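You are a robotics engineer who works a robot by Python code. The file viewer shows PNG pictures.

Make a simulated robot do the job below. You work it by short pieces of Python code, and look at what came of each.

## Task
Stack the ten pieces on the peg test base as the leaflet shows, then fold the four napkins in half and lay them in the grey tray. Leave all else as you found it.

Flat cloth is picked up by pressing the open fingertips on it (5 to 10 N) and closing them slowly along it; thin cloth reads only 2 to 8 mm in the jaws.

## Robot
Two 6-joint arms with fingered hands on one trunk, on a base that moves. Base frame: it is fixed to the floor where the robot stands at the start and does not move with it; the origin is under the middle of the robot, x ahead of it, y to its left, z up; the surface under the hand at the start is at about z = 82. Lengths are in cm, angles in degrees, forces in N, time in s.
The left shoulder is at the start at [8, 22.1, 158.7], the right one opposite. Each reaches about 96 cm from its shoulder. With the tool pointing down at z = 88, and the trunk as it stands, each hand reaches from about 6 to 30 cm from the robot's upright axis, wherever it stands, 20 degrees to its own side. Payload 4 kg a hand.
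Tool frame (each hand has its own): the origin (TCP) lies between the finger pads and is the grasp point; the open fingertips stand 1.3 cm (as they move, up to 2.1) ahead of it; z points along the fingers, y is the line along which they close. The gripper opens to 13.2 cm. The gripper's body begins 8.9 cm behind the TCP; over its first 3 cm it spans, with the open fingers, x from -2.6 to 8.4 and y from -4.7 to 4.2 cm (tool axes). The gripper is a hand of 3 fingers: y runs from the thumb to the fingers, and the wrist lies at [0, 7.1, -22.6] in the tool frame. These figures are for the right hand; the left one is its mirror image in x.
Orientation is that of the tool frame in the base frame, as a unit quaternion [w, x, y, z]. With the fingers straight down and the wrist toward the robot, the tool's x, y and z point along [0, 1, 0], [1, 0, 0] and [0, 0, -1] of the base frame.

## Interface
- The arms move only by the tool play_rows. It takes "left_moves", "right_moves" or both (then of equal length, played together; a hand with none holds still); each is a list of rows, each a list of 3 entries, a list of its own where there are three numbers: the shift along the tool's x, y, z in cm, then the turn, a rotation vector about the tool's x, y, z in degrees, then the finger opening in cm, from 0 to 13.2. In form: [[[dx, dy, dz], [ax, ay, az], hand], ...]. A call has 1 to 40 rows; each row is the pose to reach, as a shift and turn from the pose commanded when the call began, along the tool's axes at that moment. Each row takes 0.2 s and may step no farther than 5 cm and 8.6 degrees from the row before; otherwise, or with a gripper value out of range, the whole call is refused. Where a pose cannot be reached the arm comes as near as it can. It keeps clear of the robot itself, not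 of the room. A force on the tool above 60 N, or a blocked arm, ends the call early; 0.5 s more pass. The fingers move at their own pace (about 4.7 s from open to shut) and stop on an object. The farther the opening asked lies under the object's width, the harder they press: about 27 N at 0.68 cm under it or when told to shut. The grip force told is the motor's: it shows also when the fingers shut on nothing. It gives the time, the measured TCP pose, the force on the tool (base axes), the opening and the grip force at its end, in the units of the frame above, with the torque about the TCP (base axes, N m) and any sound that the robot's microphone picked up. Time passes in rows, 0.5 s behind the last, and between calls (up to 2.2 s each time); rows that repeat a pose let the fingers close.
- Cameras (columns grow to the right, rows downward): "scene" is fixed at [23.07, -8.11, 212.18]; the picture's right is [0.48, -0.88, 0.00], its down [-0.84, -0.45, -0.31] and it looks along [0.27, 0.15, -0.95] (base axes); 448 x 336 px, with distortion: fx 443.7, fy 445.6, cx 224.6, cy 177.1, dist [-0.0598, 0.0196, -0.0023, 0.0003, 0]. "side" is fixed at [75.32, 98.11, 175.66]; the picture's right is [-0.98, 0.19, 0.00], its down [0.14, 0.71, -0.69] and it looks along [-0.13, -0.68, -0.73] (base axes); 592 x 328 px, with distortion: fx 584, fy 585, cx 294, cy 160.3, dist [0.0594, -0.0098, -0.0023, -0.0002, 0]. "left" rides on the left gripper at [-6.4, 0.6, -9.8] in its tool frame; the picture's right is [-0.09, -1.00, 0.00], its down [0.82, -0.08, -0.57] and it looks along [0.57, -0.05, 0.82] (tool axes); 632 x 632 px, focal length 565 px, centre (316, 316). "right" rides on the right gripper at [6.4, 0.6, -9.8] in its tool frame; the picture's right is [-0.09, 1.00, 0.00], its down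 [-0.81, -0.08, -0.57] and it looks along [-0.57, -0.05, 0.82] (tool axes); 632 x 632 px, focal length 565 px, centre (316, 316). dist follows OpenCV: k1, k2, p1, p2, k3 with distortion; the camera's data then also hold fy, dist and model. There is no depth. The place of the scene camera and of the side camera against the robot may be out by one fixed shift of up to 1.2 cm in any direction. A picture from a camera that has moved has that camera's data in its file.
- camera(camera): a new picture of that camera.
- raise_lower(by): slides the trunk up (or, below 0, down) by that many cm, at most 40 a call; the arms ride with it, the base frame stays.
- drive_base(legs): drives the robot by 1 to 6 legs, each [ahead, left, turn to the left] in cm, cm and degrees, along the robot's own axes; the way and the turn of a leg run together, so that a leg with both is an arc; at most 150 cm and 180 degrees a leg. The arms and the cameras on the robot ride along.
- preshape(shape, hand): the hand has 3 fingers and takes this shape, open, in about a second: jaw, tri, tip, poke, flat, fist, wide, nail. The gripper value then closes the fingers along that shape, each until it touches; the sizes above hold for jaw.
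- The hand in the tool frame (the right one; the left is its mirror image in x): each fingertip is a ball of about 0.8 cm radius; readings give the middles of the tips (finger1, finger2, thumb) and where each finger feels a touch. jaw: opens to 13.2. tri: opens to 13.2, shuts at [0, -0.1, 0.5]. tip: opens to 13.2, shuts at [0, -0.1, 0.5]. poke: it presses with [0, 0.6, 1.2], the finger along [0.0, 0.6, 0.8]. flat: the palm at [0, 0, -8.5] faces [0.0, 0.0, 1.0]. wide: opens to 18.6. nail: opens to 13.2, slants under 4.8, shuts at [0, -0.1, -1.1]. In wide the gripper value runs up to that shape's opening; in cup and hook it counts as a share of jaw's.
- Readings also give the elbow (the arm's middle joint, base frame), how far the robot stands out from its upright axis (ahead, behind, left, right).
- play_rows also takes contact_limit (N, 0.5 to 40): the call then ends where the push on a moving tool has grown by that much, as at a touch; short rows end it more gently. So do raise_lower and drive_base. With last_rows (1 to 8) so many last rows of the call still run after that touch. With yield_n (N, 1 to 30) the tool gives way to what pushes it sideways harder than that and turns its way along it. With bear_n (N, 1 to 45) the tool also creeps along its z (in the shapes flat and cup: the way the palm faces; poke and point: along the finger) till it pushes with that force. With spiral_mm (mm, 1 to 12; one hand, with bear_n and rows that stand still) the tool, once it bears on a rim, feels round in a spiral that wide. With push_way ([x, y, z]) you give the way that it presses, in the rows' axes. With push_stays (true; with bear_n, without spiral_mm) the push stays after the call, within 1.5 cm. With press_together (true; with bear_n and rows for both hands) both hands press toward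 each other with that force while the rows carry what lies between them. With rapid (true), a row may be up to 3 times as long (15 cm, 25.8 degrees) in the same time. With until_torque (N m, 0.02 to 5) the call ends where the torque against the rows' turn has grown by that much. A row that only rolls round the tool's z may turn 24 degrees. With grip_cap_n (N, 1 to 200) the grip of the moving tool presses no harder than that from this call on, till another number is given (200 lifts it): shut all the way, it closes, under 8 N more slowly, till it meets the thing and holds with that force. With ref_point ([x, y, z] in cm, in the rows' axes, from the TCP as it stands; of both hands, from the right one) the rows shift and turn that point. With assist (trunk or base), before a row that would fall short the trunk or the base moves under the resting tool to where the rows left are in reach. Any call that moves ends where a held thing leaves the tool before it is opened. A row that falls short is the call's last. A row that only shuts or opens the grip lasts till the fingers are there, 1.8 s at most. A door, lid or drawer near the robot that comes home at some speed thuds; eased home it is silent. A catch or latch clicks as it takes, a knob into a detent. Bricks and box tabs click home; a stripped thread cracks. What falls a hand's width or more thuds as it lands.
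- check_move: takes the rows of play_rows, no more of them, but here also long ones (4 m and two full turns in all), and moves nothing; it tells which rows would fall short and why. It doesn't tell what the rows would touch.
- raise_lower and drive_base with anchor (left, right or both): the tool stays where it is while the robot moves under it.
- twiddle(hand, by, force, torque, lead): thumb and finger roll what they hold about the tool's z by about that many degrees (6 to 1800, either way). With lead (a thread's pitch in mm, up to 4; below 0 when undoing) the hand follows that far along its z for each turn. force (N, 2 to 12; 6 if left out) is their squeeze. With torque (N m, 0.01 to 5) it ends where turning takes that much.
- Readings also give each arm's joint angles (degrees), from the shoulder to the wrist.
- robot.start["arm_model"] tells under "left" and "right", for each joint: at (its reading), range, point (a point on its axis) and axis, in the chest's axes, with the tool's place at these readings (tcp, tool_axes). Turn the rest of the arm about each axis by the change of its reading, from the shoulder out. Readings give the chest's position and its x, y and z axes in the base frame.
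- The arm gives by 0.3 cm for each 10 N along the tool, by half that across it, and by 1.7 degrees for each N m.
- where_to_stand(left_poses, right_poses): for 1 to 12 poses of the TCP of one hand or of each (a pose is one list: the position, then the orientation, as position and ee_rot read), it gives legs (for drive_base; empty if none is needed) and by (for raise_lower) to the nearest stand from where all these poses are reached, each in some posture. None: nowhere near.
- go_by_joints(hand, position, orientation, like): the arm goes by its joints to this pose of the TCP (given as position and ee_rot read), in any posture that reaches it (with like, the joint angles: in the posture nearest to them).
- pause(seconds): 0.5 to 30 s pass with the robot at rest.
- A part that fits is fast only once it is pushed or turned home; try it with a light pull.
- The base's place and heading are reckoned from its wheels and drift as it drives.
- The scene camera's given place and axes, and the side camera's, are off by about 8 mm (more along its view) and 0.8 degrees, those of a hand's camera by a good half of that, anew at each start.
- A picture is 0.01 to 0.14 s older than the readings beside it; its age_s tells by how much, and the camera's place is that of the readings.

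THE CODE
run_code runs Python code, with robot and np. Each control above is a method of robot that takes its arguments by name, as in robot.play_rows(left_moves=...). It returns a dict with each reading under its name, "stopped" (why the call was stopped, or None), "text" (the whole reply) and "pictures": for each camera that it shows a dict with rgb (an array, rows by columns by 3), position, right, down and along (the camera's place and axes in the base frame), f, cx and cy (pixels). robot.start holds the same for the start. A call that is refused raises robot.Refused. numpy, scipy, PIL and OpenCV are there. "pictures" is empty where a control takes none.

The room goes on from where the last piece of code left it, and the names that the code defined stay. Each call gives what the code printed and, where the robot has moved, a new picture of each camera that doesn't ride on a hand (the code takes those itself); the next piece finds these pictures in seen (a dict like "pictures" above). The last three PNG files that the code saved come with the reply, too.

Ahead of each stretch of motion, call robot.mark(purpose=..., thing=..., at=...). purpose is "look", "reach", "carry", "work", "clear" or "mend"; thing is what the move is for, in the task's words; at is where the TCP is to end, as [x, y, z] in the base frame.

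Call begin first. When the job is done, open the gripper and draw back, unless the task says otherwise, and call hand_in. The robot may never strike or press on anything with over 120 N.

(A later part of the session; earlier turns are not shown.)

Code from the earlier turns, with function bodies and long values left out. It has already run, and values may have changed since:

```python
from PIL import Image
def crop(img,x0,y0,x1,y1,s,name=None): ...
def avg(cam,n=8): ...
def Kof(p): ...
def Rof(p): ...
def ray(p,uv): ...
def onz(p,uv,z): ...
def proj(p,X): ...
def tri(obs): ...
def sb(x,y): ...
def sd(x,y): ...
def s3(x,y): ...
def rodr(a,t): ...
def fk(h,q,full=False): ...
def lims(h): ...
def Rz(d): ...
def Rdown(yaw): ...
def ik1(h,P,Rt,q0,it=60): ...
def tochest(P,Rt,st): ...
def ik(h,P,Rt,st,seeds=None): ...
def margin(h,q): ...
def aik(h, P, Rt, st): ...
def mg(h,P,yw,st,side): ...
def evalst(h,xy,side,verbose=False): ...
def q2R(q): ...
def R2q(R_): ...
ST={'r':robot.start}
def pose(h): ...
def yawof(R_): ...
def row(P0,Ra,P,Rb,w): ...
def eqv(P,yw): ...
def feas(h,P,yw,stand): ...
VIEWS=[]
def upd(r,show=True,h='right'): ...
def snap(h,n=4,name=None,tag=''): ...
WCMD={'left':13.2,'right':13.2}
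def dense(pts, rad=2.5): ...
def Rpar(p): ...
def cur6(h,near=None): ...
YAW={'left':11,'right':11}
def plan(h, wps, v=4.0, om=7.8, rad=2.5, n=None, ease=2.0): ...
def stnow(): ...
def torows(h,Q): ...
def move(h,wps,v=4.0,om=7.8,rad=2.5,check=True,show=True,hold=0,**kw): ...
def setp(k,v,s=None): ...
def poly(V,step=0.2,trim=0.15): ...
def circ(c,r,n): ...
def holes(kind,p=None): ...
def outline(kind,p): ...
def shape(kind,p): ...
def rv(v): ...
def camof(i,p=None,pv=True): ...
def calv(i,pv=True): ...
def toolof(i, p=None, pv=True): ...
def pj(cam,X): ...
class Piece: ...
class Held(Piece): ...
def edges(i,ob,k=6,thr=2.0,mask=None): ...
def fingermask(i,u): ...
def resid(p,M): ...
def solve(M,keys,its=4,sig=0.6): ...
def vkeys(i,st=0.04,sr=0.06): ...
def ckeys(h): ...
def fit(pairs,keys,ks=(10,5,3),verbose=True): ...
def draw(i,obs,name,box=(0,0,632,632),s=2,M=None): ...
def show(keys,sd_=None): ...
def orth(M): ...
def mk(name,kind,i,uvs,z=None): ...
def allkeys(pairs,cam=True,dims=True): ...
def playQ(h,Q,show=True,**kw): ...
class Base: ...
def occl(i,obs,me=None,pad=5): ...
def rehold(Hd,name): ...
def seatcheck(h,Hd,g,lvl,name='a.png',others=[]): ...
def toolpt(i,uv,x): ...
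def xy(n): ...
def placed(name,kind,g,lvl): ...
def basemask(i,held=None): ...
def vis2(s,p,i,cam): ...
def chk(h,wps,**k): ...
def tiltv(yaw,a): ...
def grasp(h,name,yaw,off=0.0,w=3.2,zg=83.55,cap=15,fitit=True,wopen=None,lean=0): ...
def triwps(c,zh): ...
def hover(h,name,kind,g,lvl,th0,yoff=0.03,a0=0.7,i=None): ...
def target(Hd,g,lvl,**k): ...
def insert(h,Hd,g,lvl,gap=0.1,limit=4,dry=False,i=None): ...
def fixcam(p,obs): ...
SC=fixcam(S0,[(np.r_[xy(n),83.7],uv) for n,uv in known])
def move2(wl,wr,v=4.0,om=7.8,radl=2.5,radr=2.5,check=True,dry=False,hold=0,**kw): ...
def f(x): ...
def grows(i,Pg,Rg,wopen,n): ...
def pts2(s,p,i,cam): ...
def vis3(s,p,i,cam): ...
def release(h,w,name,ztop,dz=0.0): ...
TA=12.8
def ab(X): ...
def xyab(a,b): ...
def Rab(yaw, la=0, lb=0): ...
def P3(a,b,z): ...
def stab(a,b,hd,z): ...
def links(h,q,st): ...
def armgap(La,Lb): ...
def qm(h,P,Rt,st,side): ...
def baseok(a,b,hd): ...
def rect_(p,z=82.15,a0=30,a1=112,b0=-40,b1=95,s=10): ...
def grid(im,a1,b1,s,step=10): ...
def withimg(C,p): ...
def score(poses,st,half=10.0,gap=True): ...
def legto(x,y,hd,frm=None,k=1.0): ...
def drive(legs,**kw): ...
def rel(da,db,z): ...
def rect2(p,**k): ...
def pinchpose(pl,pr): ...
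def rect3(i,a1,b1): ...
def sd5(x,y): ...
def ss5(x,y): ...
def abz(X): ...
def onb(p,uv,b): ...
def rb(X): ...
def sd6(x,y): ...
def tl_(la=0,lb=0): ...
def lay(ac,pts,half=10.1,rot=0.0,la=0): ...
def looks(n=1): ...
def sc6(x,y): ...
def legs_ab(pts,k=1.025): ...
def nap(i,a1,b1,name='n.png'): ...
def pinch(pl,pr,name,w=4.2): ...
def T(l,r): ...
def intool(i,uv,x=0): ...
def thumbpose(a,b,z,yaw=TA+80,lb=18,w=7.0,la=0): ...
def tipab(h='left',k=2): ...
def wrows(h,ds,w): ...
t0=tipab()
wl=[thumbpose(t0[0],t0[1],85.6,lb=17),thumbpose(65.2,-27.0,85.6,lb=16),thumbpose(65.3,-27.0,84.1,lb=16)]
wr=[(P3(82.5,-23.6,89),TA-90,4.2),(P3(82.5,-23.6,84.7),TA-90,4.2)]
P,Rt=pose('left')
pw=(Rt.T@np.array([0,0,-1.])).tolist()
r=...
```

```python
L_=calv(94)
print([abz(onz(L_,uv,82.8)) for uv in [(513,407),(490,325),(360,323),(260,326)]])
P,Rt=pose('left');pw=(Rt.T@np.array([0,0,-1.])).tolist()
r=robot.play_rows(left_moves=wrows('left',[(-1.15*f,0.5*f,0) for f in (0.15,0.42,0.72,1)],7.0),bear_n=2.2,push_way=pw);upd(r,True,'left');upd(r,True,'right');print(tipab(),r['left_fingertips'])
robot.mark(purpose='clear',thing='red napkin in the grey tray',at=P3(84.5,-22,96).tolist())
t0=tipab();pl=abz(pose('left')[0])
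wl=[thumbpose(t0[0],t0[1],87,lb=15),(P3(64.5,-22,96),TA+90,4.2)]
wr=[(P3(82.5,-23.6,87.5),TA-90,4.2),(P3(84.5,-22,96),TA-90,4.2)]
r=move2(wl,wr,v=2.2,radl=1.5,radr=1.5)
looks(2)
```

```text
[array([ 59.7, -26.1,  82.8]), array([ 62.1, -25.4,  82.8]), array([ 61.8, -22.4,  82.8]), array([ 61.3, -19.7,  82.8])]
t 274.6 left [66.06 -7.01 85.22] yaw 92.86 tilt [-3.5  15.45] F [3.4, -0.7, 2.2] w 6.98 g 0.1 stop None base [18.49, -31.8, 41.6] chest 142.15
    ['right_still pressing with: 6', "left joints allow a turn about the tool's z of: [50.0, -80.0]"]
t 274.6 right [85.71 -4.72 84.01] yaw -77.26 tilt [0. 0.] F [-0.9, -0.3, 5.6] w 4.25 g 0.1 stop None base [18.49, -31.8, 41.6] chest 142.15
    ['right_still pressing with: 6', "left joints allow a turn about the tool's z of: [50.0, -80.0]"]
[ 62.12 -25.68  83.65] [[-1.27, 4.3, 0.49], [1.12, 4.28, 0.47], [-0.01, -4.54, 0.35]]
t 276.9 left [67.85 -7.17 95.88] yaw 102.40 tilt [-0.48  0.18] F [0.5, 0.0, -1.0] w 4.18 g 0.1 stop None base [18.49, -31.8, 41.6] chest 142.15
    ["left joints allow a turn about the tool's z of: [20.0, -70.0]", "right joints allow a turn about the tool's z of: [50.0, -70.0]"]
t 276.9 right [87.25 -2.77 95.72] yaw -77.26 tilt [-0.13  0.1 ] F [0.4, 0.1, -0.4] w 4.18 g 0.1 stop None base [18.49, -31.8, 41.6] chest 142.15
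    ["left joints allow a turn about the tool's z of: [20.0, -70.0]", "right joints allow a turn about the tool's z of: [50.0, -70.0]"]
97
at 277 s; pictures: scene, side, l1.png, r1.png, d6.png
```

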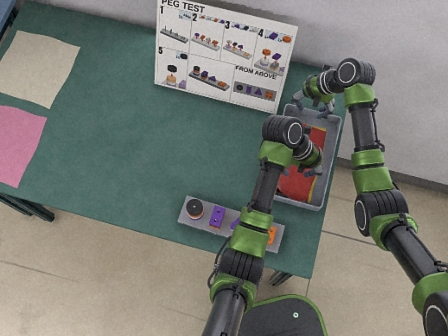

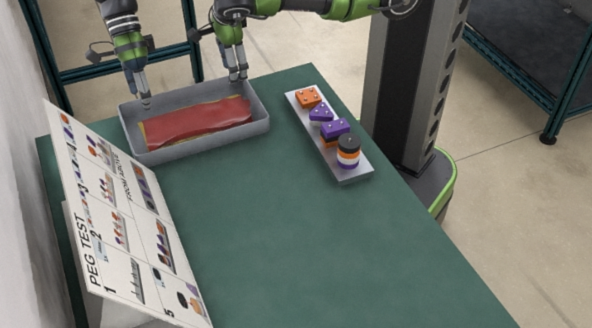

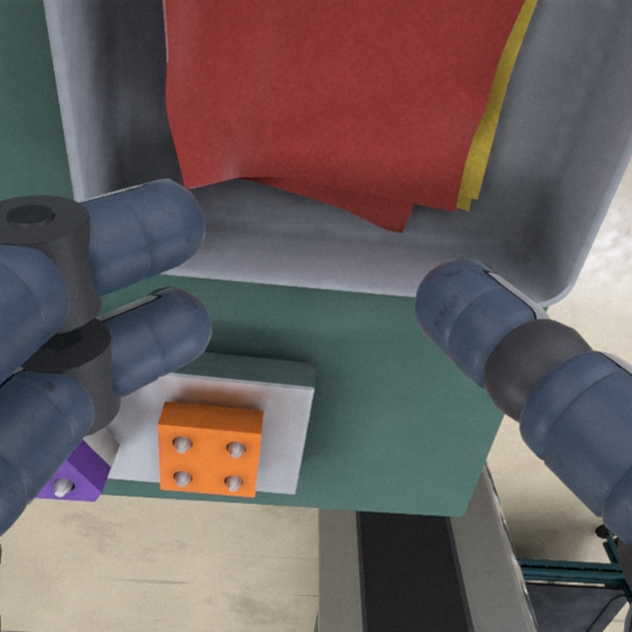

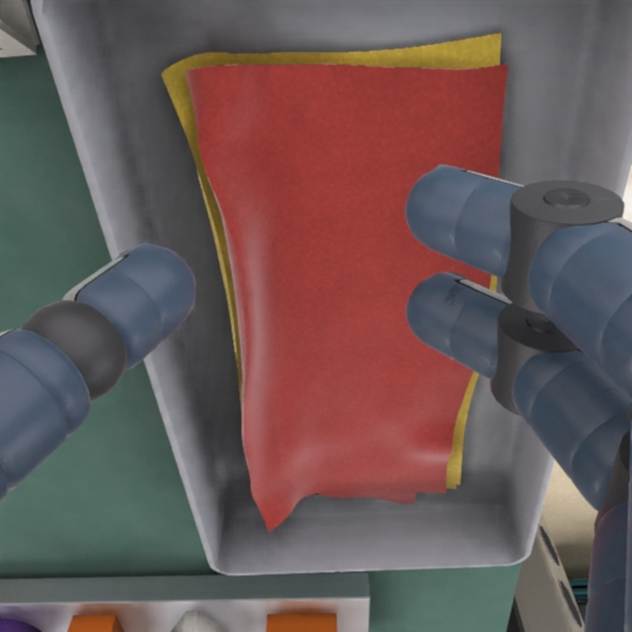

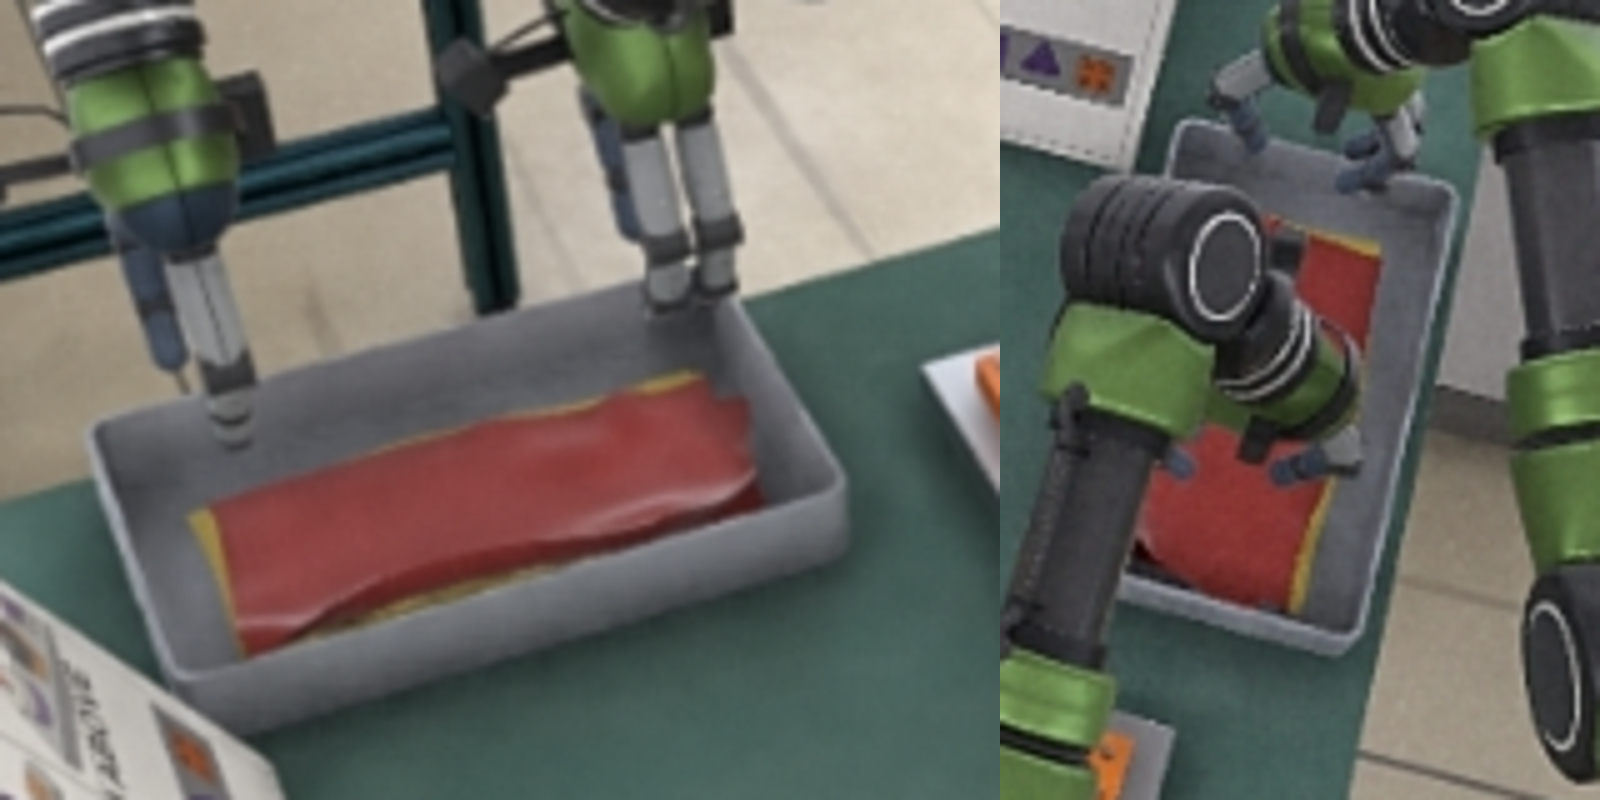

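```python
L_=calv(96);R_=calv(97)
print('red top corner',T((457,209),(446,492)),'bottom',T((402,232),(416,502)),'fold end',T((186,188),(272,531)))
print(baseok(-9,61,29),score([(53.6,73.0,83.3,0,0),(53.6,73,102,0,0)],stab(-9,61,29,142.15)))
robot.mark(purpose='reach',thing='pink napkin',at=P3(63.5,73.1,83.4).tolist())
r=drive(legs_ab([(7.5,-17,29),(-8.8,61,29)]))
print(abz(pose('left')[0]),abz(pose('right')[0]))
snap('left',n=3,name='l1.png');snap('right',n=3,name='r1.png');i=len(VIEWS)-1;print(i);nap(i,72,91)
```

```text
red top corner (array([ 60.8, -28.2,  82.8]), array([0.07, 0.07])) bottom (array([ 59.2, -26.4,  82.2]), array([0.05, 0.05])) fold end (array([ 62.1, -17.7,  85.7]), array([0.04, 0.04]))
True (np.float64(7.7973356994151715), np.float64(4.841616793343199))
t 282.5 left [29.53 80.2  95.89] yaw 101.02 tilt [-0.49  0.3 ] F [1.0, -0.2, -0.5] w 4.21 g 0.1 stop None base [-20.12, 56.45, 40.0] chest 142.15
t 282.5 right [49.07 84.14 95.69] yaw -78.75 tilt [-0.14  0.22] F [0.8, 0.0, 0.4] w 4.18 g 0.0 stop None base [-20.12, 56.45, 40.0] chest 142.15
stand ab [-7.11 59.5 ] 27.2
[46.6 71.7 95.9] [66.5 71.2 95.7]
99
at 282 s; pictures: scene, side, l1.png, r1.png, n.png
```

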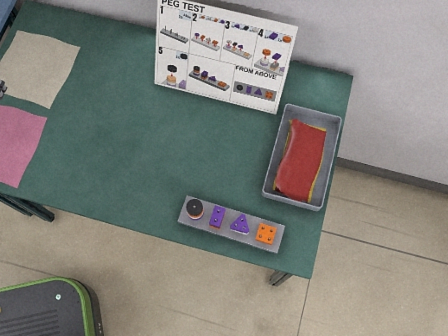

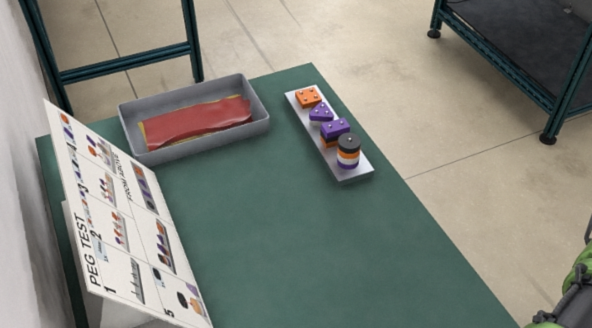

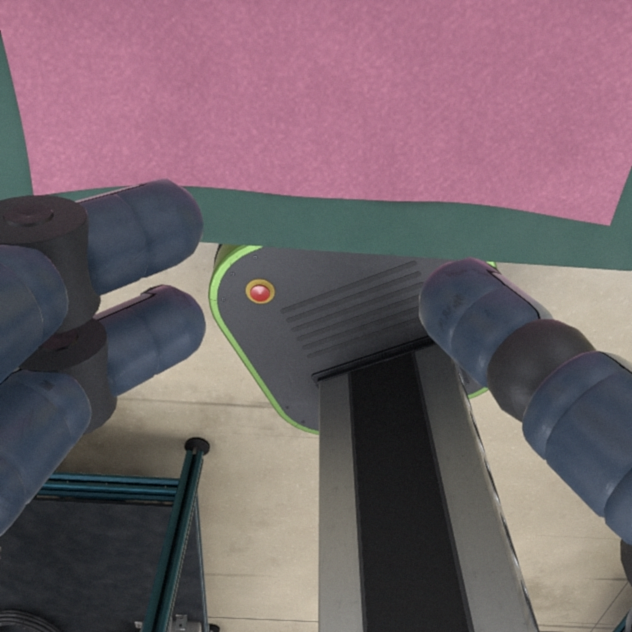

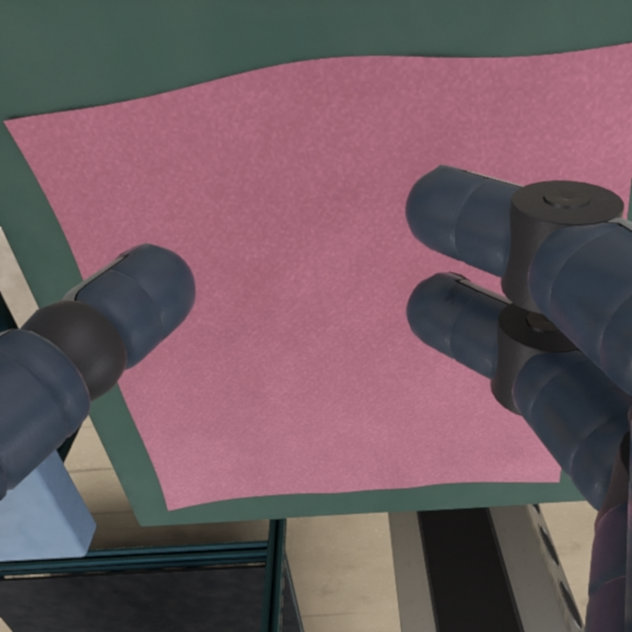

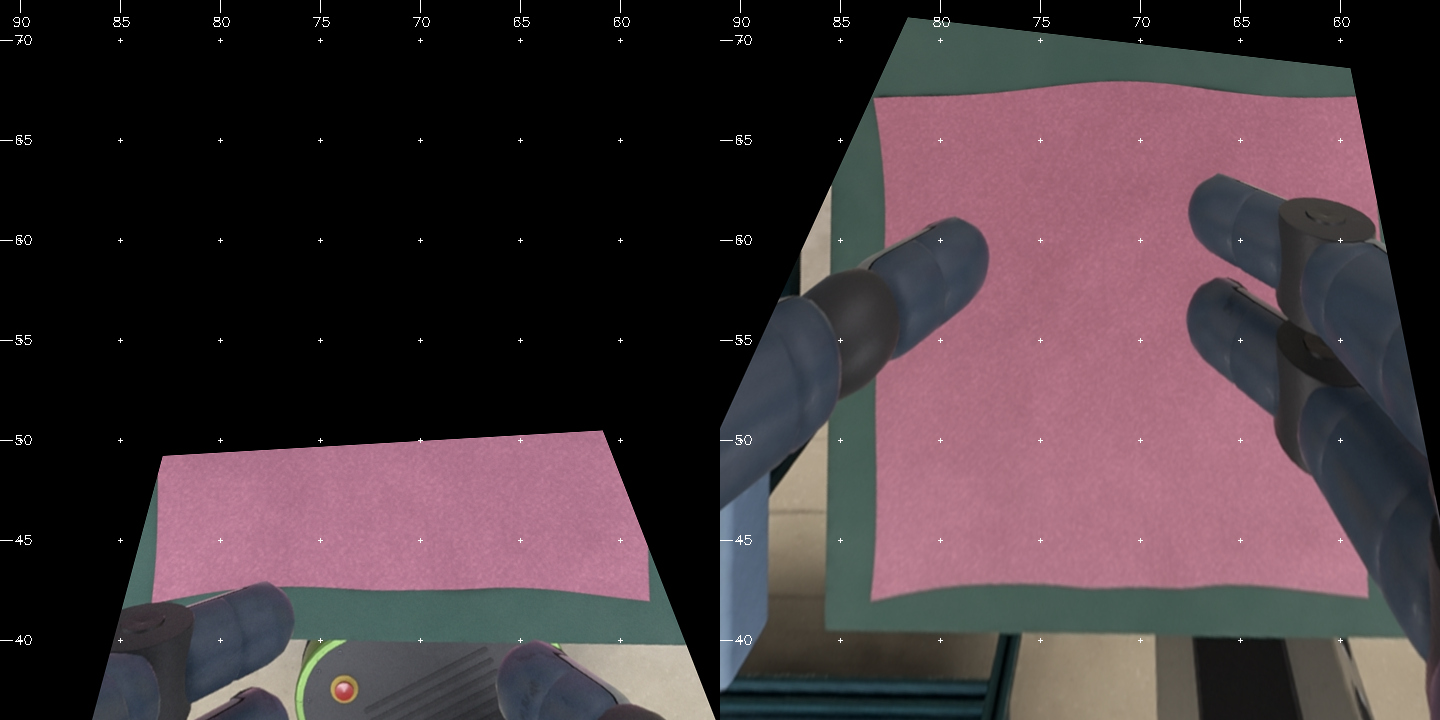

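```python
def pinch2(pl,pr,name,w=4.2,fn=8):
    yl,yr=pinchpose(pl,pr)
    t=move2([(P3(*pl,87),yl,w),(P3(*pl,82.9),yl,w)],[(P3(*pr,87),yr,w),(P3(*pr,82.9),yr,w)],v=2.2,radl=2.5,radr=2.5,dry=True)[1]
    assert 'short' not in t,t
    r=move2([(P3(*pl,87),yl,w),(P3(*pl,83.85),yl,w)],[(P3(*pr,87),yr,w),(P3(*pr,83.85),yr,w)],v=2.2,radl=2.5,radr=2.5)
    robot.mark(purpose='work',thing=name+': pinch on the fold line',at=P3(*pr,83.3).tolist())
    rows=[[[0,0,0],[0,0,0],w]]*6
    r=robot.play_rows(left_moves=rows,right_moves=rows,bear_n=fn,grip_cap_n=25);upd(r,True,'left');upd(r,True,'right')
    fl,fr=r['left_contact_force'][2],r['right_contact_force'][2]
    if min(fl,fr)<5: print('too light');return r
    return close2(w)
def close2(w=4.2):
    ws=list(np.arange(w-0.35,1.3,-0.35))+[0.9,0.45,0,0]
    rows=[[[0,0,0],[0,0,0],float(round(x,2))] for x in ws]
    r=robot.play_rows(left_moves=rows,right_moves=rows,grip_cap_n=25);upd(r,True,'left');upd(r,True,'right')
    WCMD.update(left=0,right=0);print(r['left_fingertips'],r['right_fingertips'])
    snap('left',n=2,name='l1.png');snap('right',n=2,name='r1.png');print(len(VIEWS)-1);return r
print(score([(55.2,71.0,83.3,0,0),(55.2,71,102,0,0)],stnow()))
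r=pinch2((45.15,71.0),(65.2,70.92),'pink napkin')
```

```text
(np.float64(7.418818293923948), np.float64(4.867226180262962))
t 284.4 left [28.27 79.29 83.82] yaw 102.29 tilt [-0.24  0.09] F [1.0, 0.0, -0.4] w 4.21 g 0.1 stop None base [-20.13, 56.47, 40.0] chest 142.15
    ["left joints allow a turn about the tool's z of: [70.0, -70.0]", "right joints allow a turn about the tool's z of: [50.0, -30.0]"]
t 284.4 right [47.83 83.66 83.83] yaw -77.37 tilt [-0.09 -0.24] F [0.2, 0.0, 0.4] w 4.18 g 0.0 stop None base [-20.13, 56.47, 40.0] chest 142.15
    ["left joints allow a turn about the tool's z of: [70.0, -70.0]", "right joints allow a turn about the tool's z of: [50.0, -30.0]"]
t 286.0 left [28.26 79.39 83.45] yaw 102.40 tilt [0.09 0.24] F [-1.7, 0.2, 7.9] w 4.28 g 0.1 stop None base [-20.13, 56.46, 40.0] chest 142.15
    ['left_mean force: [-0.85, 0.18, 5.63]', 'right_mean force: [0.13, -0.9, 5.7]', 'right_touch: [-, -, [0.12, -3.24, 1.41]]', "left joints allow a turn about the tool's z of: [60.0, -70.0]", "right joints allow a turn about the tool's z of: [50.0, -30.0]"]
t 286.0 right [47.86 83.74 83.41] yaw -77.48 tilt [ 0.05 -0.46] F [-1.5, -2.4, 8.6] w 4.32 g 0.1 stop None base [-20.13, 56.46, 40.0] chest 142.15
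    ['left_mean force: [-0.85, 0.18, 5.63]', 'right_mean force: [0.13, -0.9, 5.7]', 'right_touch: [-, -, [0.12, -3.24, 1.41]]', "left joints allow a turn about the tool's z of: [60.0, -70.0]", "right joints allow a turn about the tool's z of: [50.0, -30.0]"]
t 287.5 left [28.45 79.31 83.52] yaw 102.40 tilt [ 0.13 -0.1 ] F [1.0, -1.6, 1.3] w 3.6 g 0.0 stop stopped in row 2 (left hand): the held thing left the tool; the commanded pose is now the measured one base [-20.13, 56.47, 40.0] chest 142.13
    ['left_mean force: [-1.13, 1.83, 6.44]', 'right_mean force: [0.15, -2.4, 6.61]', "left joints allow a turn about the tool's z of: [60.0, -70.0]", "right joints allow a turn about the tool's z of: [50.0, -30.0]", 'stopped in row 2 (left hand): the held thing left the tool; the commanded pose is now the measured one']
t 287.5 right [47.93 83.74 83.36] yaw -77.48 tilt [ 0.15 -0.33] F [-0.9, -0.5, 3.3] w 2.41 g 3.5 stop stopped in row 2 (left hand): the held thing left the tool; the commanded pose is now the measured one base [-20.13, 56.47, 40.0] chest 142.13
    ['left_mean force: [-1.13, 1.83, 6.44]', 'right_mean force: [0.15, -2.4, 6.61]', "left joints allow a turn about the tool's z of: [60.0, -70.0]", "right joints allow a turn about the tool's z of: [50.0, -30.0]", 'stopped in row 2 (left hand): the held thing left the tool; the commanded pose is now the measured one']
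[[-1.17, 2.7, 0.57], [1.12, 2.46, 0.51], [0.01, -2.76, 0.39]] [[1.16, 1.83, 0.3], [-1.17, 1.63, 0.4], [0.06, -1.62, 0.18]]
101
at 288 s; pictures: scene, side, l1.png, r1.png
```

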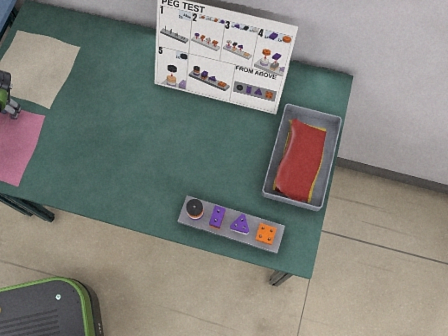

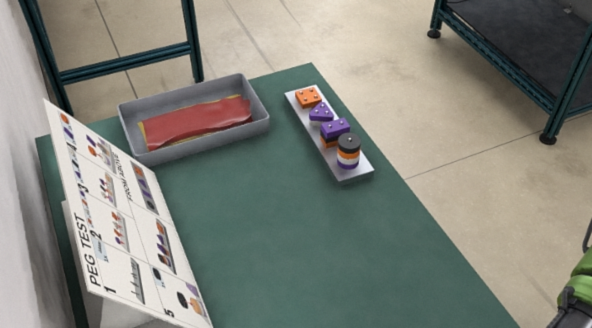

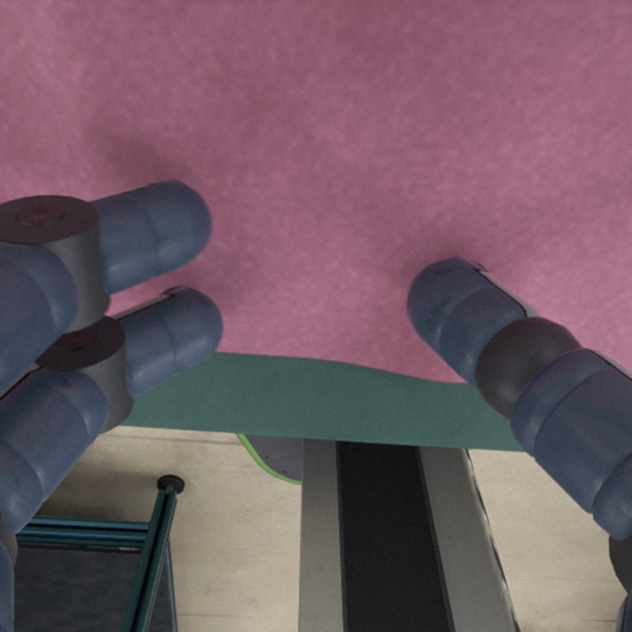

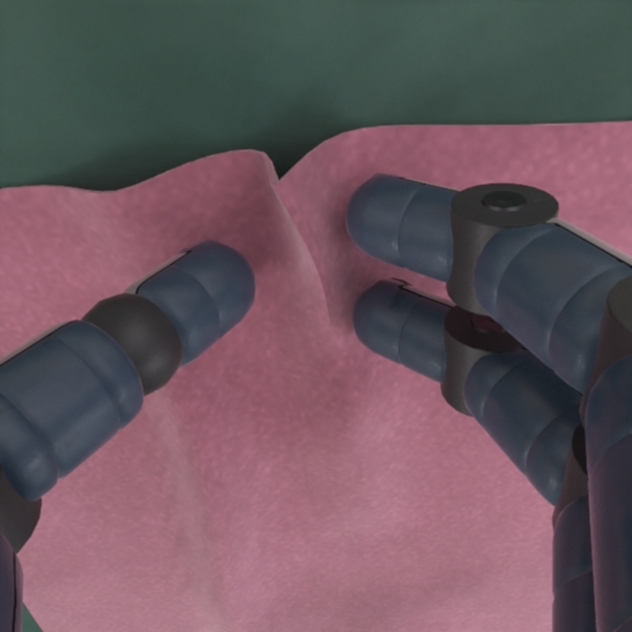

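```python
def closeon(hands=('left','right'),fn=7,pre=4):
    r=ST['r'];seq={h:[r[h+'_width']]*pre+list(np.arange(r[h+'_width']-0.35,1.25,-0.35))+[0.9,0.45,0,0,0] for h in hands}
    n=max(len(s) for s in seq.values());kw={}
    for h in hands:
        s=seq[h];s=[s[0]]*(n-len(s))+s;kw[h+'_moves']=[[[0,0,0],[0,0,0],float(round(x,2))] for x in s]
    r=robot.play_rows(bear_n=fn,grip_cap_n=25,**kw)
    for h in hands: upd(r,True,h);WCMD[h]=0 if not r['stopped'] else r[h+'_width']
    print(r['left_fingertips'],r['right_fingertips'])
    snap('left',n=2,name='l1.png');snap('right',n=2,name='r1.png');print(len(VIEWS)-1);return r
r=closeon()
```

```text
t 290.0 left [28.53 79.35 83.49] yaw 102.29 tilt [ 0.25 -0.2 ] F [0.7, -0.9, 5.8] w 2.74 g 0.0 stop stopped in row 6 (left hand): the held thing left the tool; the commanded pose is now the measured one base [-20.13, 56.47, 40.0] chest 142.15
    ['left_mean force: [0.34, -1.68, 4.89]', 'left_touch: [-, -, [0.26, -2.63, 1.53]]', 'right_mean force: [-1.02, -0.63, 6.39]', 'right_touch: [-, -, [-0.07, -2.46, 1.5]]', "left joints allow a turn about the tool's z of: [60.0, -70.0]", "right joints allow a turn about the tool's z of: [50.0, -30.0]", 'stopped in row 6 (left hand): the held thing left the tool; the commanded pose is now the measured one']
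t 290.0 right [47.98 83.79 83.5 ] yaw -77.48 tilt [ 0.15 -0.33] F [0.5, 0.1, 2.3] w 2.52 g 0.1 stop stopped in row 6 (left hand): the held thing left the tool; the commanded pose is now the measured one base [-20.13, 56.47, 40.0] chest 142.15
    ['left_mean force: [0.34, -1.68, 4.89]', 'left_touch: [-, -, [0.26, -2.63, 1.53]]', 'right_mean force: [-1.02, -0.63, 6.39]', 'right_touch: [-, -, [-0.07, -2.46, 1.5]]', "left joints allow a turn about the tool's z of: [60.0, -70.0]", "right joints allow a turn about the tool's z of: [50.0, -30.0]", 'stopped in row 6 (left hand): the held thing left the tool; the commanded pose is now the measured one']
[[-1.23, 2.19, 0.47], [1.17, 2.04, 0.47], [-0.01, -2.38, 0.48]] [[1.17, 2.14, 0.46], [-1.2, 2.28, 0.65], [-0.04, -2.22, 0.5]]
103
at 290 s; pictures: scene, side, l1.png, r1.png
```

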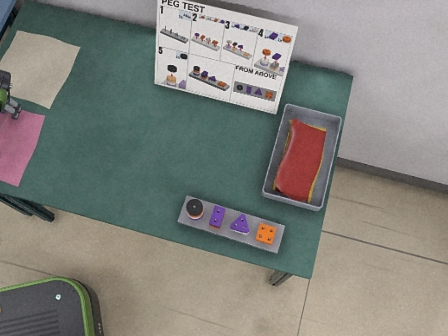

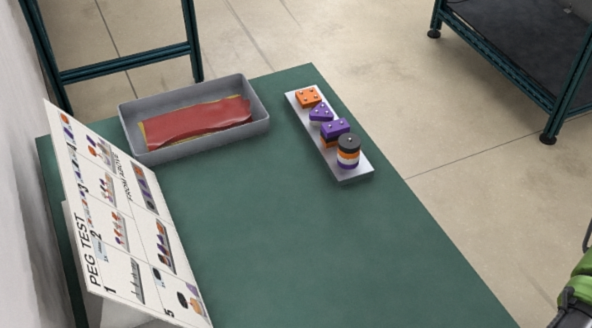

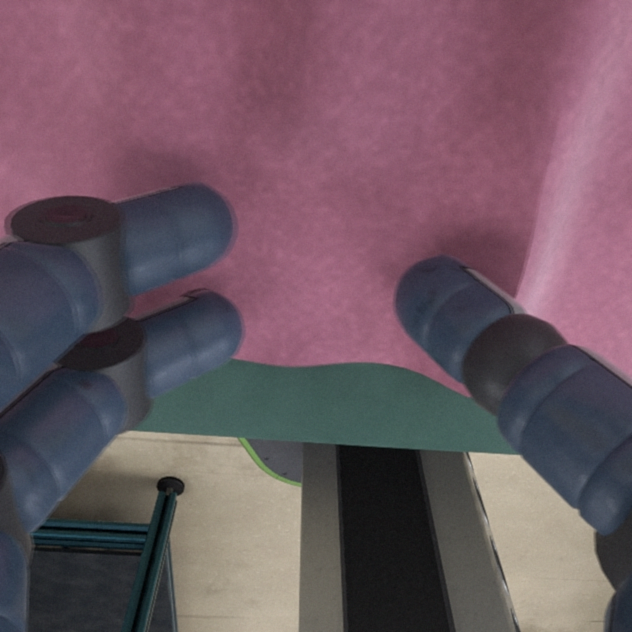

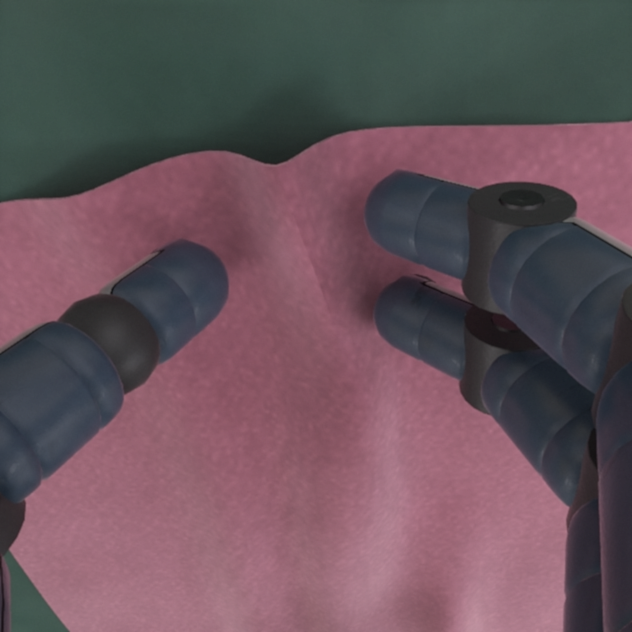

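```python
S=withimg(SC,avg('scene',8))
a=grid(rect_(S,z=82.2,a0=36,a1=72,b0=52,b1=76,s=20),72,76,20,5)
ims=[grid(rect_(calv(j),z=82.2,a0=36,a1=52,b0=62,b1=80,s=22),52,80,22,5) for j in (98,100,102)]
ims2=[grid(rect_(calv(j),z=82.2,a0=56,a1=72,b0=62,b1=80,s=22),72,80,22,5) for j in (99,101,103)]
b=np.vstack([np.hstack(ims2),np.hstack(ims)]);b=np.vstack([b,np.zeros((a.shape[0]-b.shape[0],b.shape[1],3),np.uint8)])
Image.fromarray(np.hstack([a,b])).save('n.png')
```

```text
at 290 s; pictures: n.png
```

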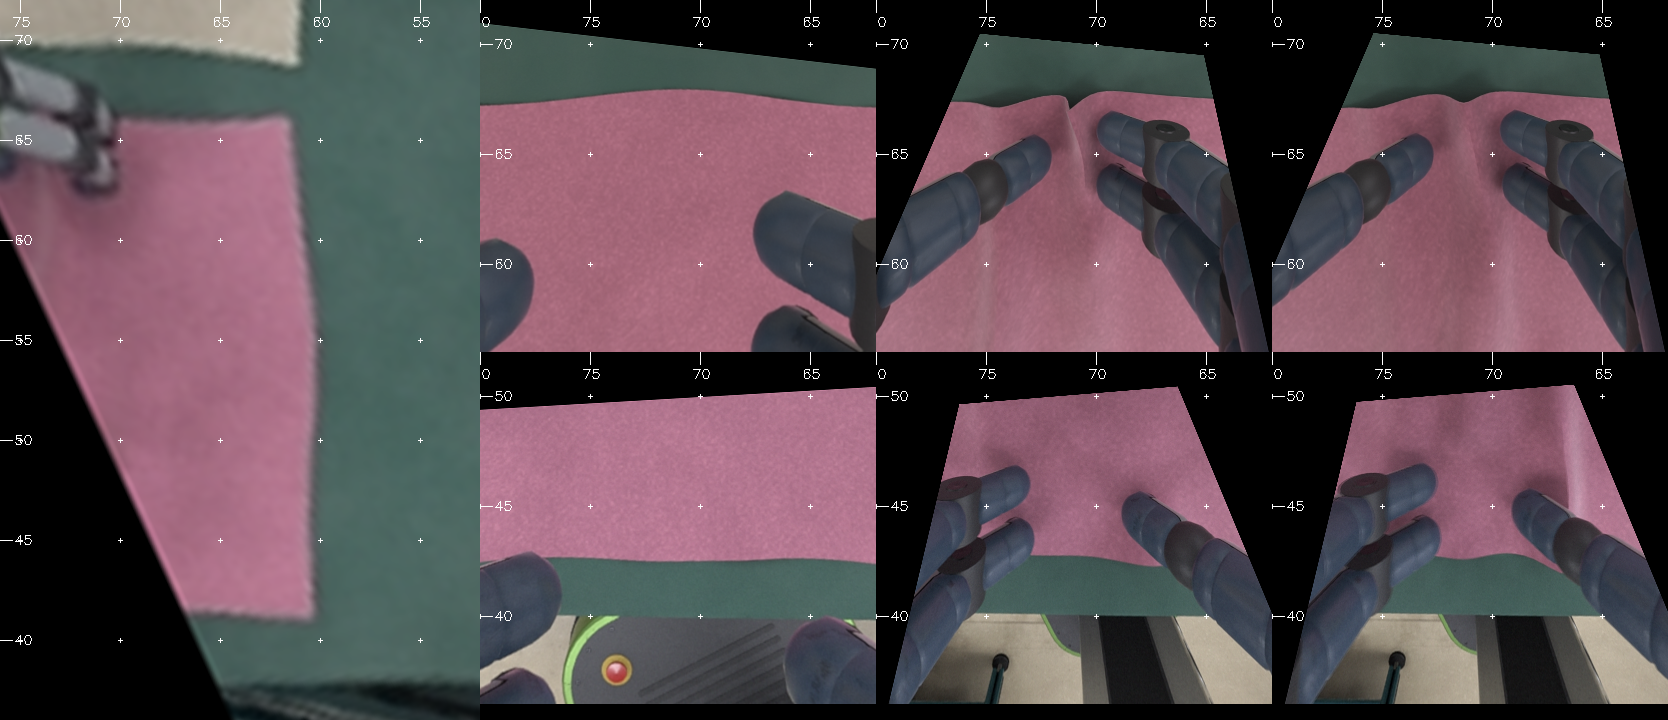

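```python
robot.mark(purpose='mend',thing='pink napkin: pinch on the fold line',at=P3(45.2,70.45,83.3).tolist())
WCMD['left']=2.74;WCMD['right']=2.52
yl=YAW['left']
r=move('left',[(P3(45.3,70.9,84.4),yl,3.2),(P3(45.3,70.45,84.4),yl,4.6),(P3(45.3,70.45,83.7),yl,4.6)],v=0.6,rad=0.3)
rl=[[[0,0,0],[0,0,0],4.6]]*5+[[[0,0,0],[0,0,0],0]]*12
rr=[[[0,0,0],[0,0,0],2.52]]*5+[[[0,0,0],[0,0,0],0]]*12
r=robot.play_rows(left_moves=rl,right_moves=rr,bear_n=8,grip_cap_n=7.5);upd(r,True,'left');upd(r,True,'right')
print(r['left_fingertips'],r['right_fingertips'])
snap('left',n=2,name='l1.png');snap('right',n=2,name='r1.png');print(len(VIEWS)-1)
```

```text
t 292.1 left [28.44 78.9  83.47] yaw 102.40 tilt [-0.15  0.33] F [0.0, 0.0, 3.0] w 4.64 g 0.1 stop None base [-20.13, 56.47, 40.0] chest 142.15
    ["left joints allow a turn about the tool's z of: [60.0, -70.0]"]
t 295.9 left [28.48 78.87 83.49] yaw 102.29 tilt [-0.54  0.75] F [-1.2, -1.4, 3.5] w 2.59 g 0.0 stop stopped in row 9 (left hand): the held thing left the tool; the commanded pose is now the measured one base [-20.13, 56.47, 40.0] chest 142.13
    ['left_mean force: [-0.23, 0.82, 7.39]', 'left_touch: [-, -, [-0.33, -2.26, 1.49]]', 'right_mean force: [-0.67, -1.76, 7.41]', "left joints allow a turn about the tool's z of: [60.0, -70.0]", "right joints allow a turn about the tool's z of: [50.0, -30.0]", 'stopped in row 9 (left hand): the held thing left the tool; the commanded pose is now the measured one']
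t 295.9 right [48.1  83.67 83.43] yaw -77.71 tilt [ 0.3  -0.66] F [0.1, -0.4, 1.7] w 0.22 g 7.1 stop stopped in row 9 (left hand): the held thing left the tool; the commanded pose is now the measured one base [-20.13, 56.47, 40.0] chest 142.13
    ['left_mean force: [-0.23, 0.82, 7.39]', 'left_touch: [-, -, [-0.33, -2.26, 1.49]]', 'right_mean force: [-0.67, -1.76, 7.41]', "left joints allow a turn about the tool's z of: [60.0, -70.0]", "right joints allow a turn about the tool's z of: [50.0, -30.0]", 'stopped in row 9 (left hand): the held thing left the tool; the commanded pose is now the measured one']
[[-1.23, 1.35, 0.55], [1.12, 2.97, 0.5], [-0.04, -2.19, 0.4]] [[1.16, 1.51, 0.57], [-1.13, 1.39, 0.53], [0.0, -0.09, 0.26]]
105
at 297 s; pictures: scene, side, l1.png, r1.png
```

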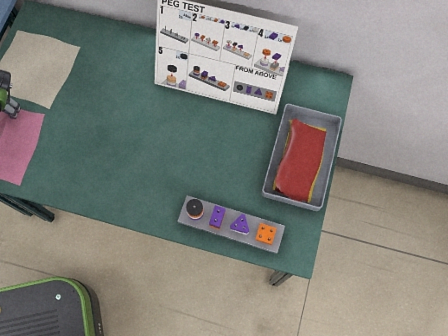

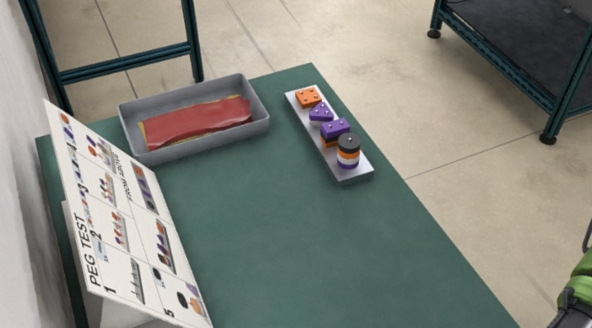

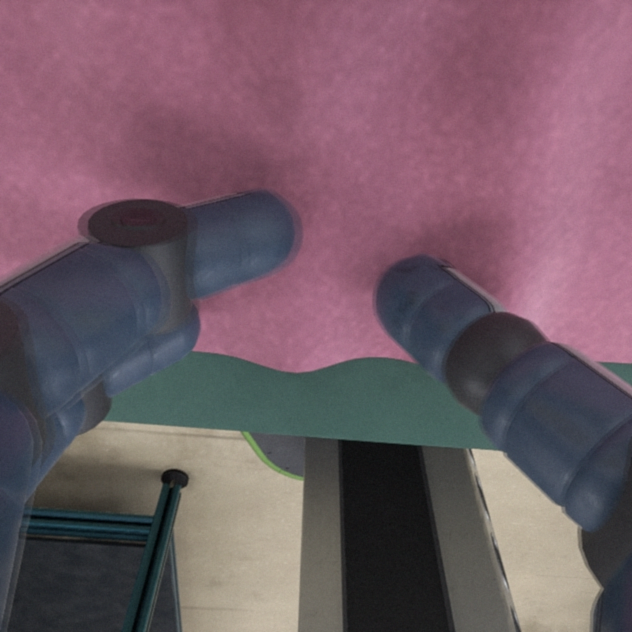

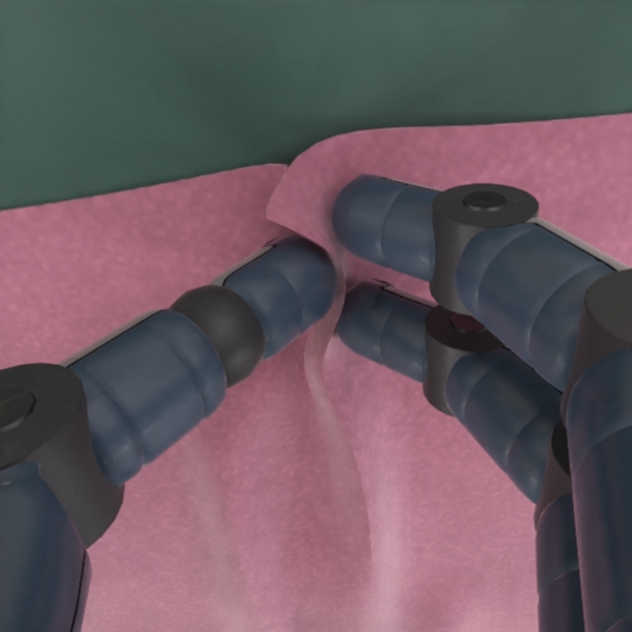

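```python
WCMD['left']=2.6;WCMD['right']=0
r=move('left',[(P3(45.35,70.45,84.6),102.5,2.6),(P3(45.35,70.45,84.8),102.5,4.4)],v=0.6,rad=0.1,hold=2)
print(r['left_fingertips'],r['right_width'],r['right_grasp_force'])
S=withimg(SC,avg('scene',8));snap('left',n=2,name='l1.png');i=len(VIEWS)-1
a=grid(rect_(S,z=82.2,a0=36,a1=72,b0=52,b1=76,s=20),72,76,20,5)
b=grid(rect_(calv(i),z=82.2,a0=36,a1=54,b0=62,b1=80,s=40),54,80,40,5)
Image.fromarray(np.hstack([a,b])).save('n.png')
```

```text
t 298.7 left [28.61 78.84 84.65] yaw 102.40 tilt [-0.23 -0.02] F [0.6, -0.1, -0.4] w 4.28 g 0.1 stop None base [-20.13, 56.47, 40.0] chest 142.15
    ['left_mean force: [0.63, -0.31, -0.3]', 'right_mean force: [0.41, 0.27, 1.41]', "left joints allow a turn about the tool's z of: [70.0, -70.0]"]
[[-1.15, 2.9, 0.47], [1.12, 2.97, 0.5], [0.05, -3.08, 0.43]] 0.22 7.3
at 299 s; pictures: scene, side, l1.png, n.png
```

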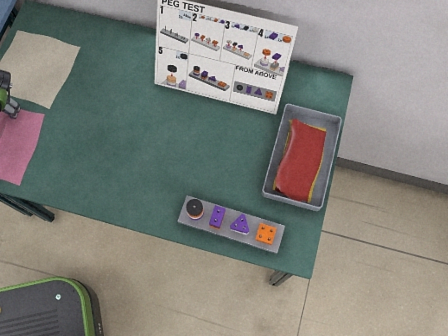

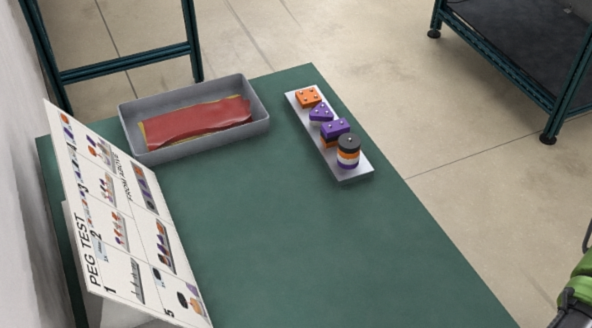

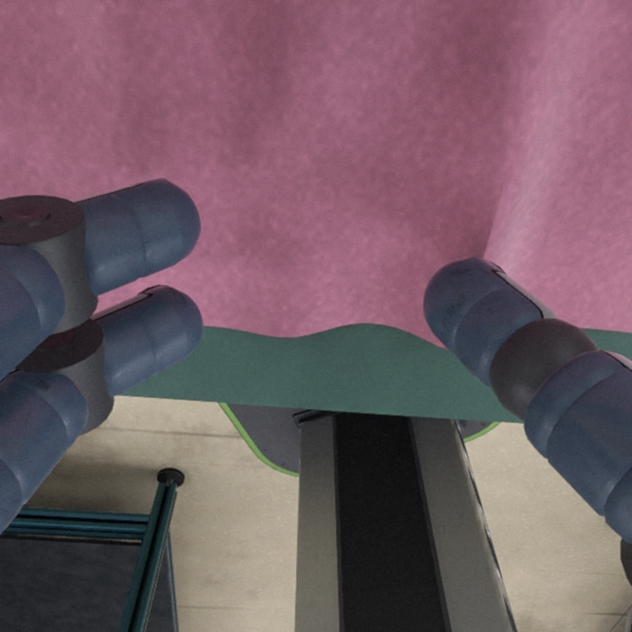

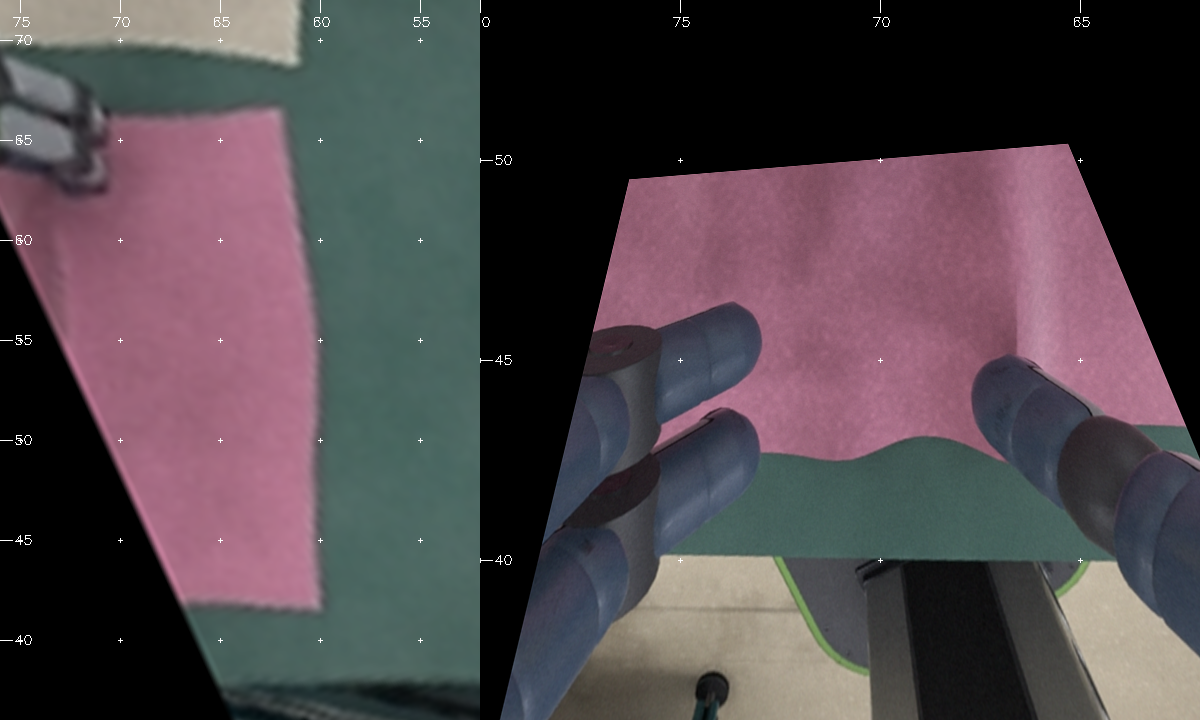

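```python
r=move('left',[(P3(45.45,70.0,84.5),102.0,5.0),(P3(45.45,70.0,83.75),102.0,5.0)],v=0.6,rad=0.2)
r=robot.play_rows(left_moves=[[[0,0,0],[0,0,0],5.0]]*5+[[[0,0,0],[0,0,0],0]]*10,bear_n=6.5,grip_cap_n=22);upd(r,True,'left');upd(r,True,'right')
print(r['left_fingertips'],r['right_fingertips'])
snap('left',n=2,name='l1.png');snap('right',n=2,name='r1.png');print(len(VIEWS)-1)
```

```text
t 300.0 left [28.84 78.35 83.83] yaw 102.40 tilt [ 0.38 -0.3 ] F [0.0, -0.2, 0.0] w 4.97 g 0.0 stop None base [-20.13, 56.47, 40.0] chest 142.15
    ["left joints allow a turn about the tool's z of: [60.0, -70.0]"]
t 305.3 left [28.87 78.4  83.36] yaw 102.40 tilt [0.46 0.05] F [-0.6, 1.3, 6.6] w 1.12 g 22.3 stop None base [-20.13, 56.47, 40.0] chest 142.15
    ['left_mean force: [-0.48, 1.31, 5.88]', 'right_mean force: [0.64, 0.18, 0.96]', "left joints allow a turn about the tool's z of: [60.0, -70.0]"]
t 305.3 right [48.08 83.7  83.44] yaw -77.60 tilt [ 0.29 -0.54] F [0.8, 0.3, 0.7] w 0.22 g 7.3 stop None base [-20.13, 56.47, 40.0] chest 142.15
    ['left_mean force: [-0.48, 1.31, 5.88]', 'right_mean force: [0.64, 0.18, 0.96]', "left joints allow a turn about the tool's z of: [60.0, -70.0]"]
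[[-1.15, 2.12, 0.4], [1.23, 2.25, 0.42], [0.03, 0.64, -0.07]] [[1.16, 1.51, 0.57], [-1.13, 1.39, 0.53], [0.0, -0.09, 0.26]]
108
at 305 s; pictures: scene, side, l1.png, r1.png
```

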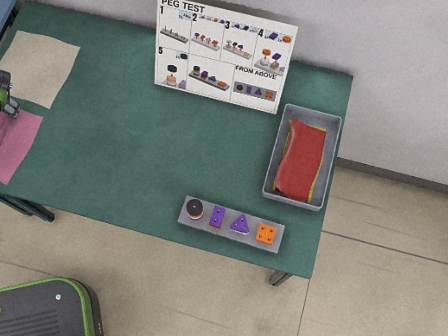

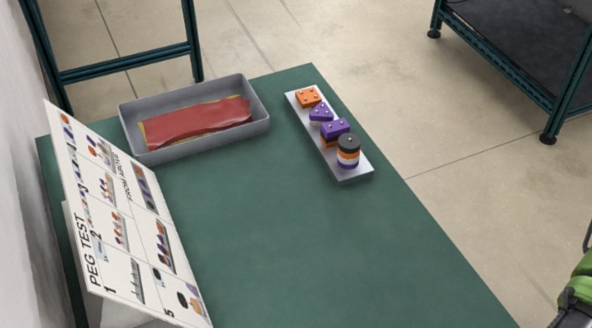

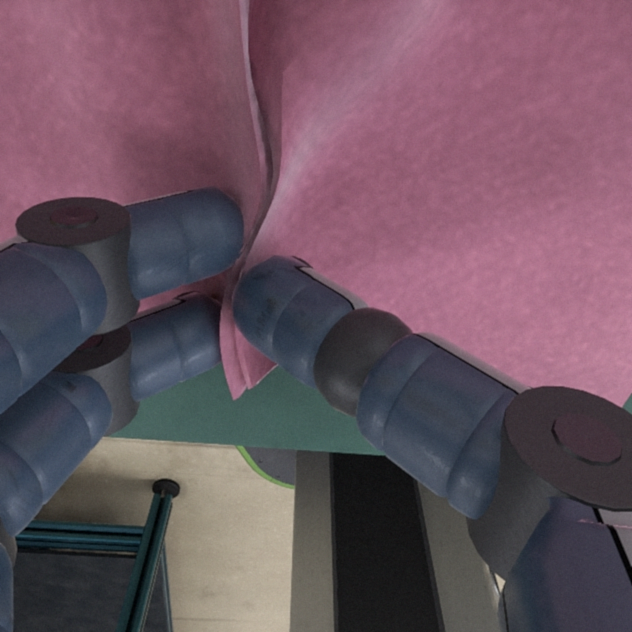

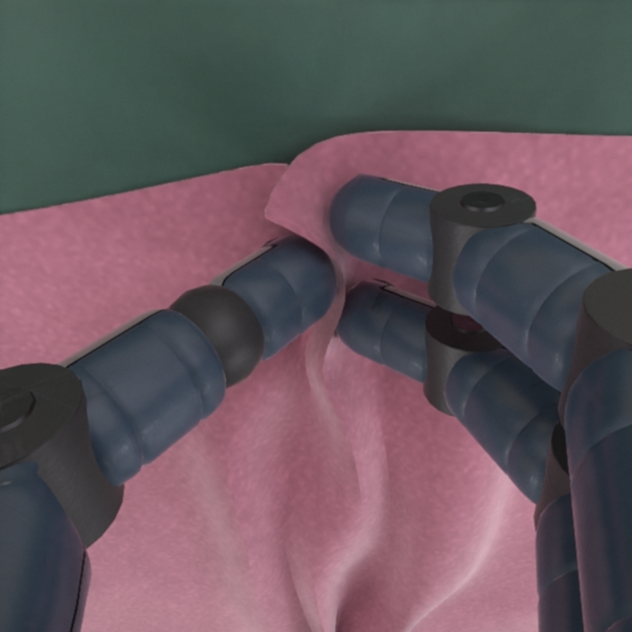

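```python
WCMD.update(left=0,right=0)
pl=abz(pose('left')[0]);pr=abz(pose('right')[0]);print(pl,pr)
robot.mark(purpose='work',thing='pink napkin: lift by its midline so that it folds in half',at=P3(pr[0],pr[1],102).tolist())
r=move2([(P3(pl[0],pl[1],92),102.4,0),(P3(pl[0]-0.1,pl[1],102.3),102.4,0)],[(P3(pr[0],pr[1],92),-77.6,0),(P3(pr[0]+0.1,pr[1],102.3),-77.6,0)],v=1.3,grip_cap_n=18)
print(r['left_fingertips'],r['right_fingertips'])
snap('left',n=2,name='l1.png');snap('right',n=2,name='r1.png');print(len(VIEWS)-1)
```

```text
[45.5 70.1 83.4] [65.4 71.  83.4]
t 309.3 left [ 28.79  78.48 102.03] yaw 102.29 tilt [-0.06 -0.47] F [1.2, 0.2, -1.0] w 0.9 g 17.9 stop None base [-20.13, 56.47, 40.0] chest 142.14
    ["left joints allow a turn about the tool's z of: [10.0, -70.0]", "right joints allow a turn about the tool's z of: [50.0, -40.0]"]
t 309.3 right [ 48.17  83.76 102.26] yaw -77.60 tilt [0. 0.] F [0.0, 0.0, -0.3] w 0.14 g 18.3 stop None base [-20.13, 56.47, 40.0] chest 142.14
    ["left joints allow a turn about the tool's z of: [10.0, -70.0]", "right joints allow a turn about the tool's z of: [50.0, -40.0]"]
[[-1.21, 2.07, 0.47], [1.16, 2.16, 0.38], [0.07, 0.57, 0.05]] [[1.19, 1.28, 0.41], [-1.2, 1.29, 0.53], [-0.02, -0.03, 0.15]]
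110
at 310 s; pictures: scene, side, l1.png, r1.png
```

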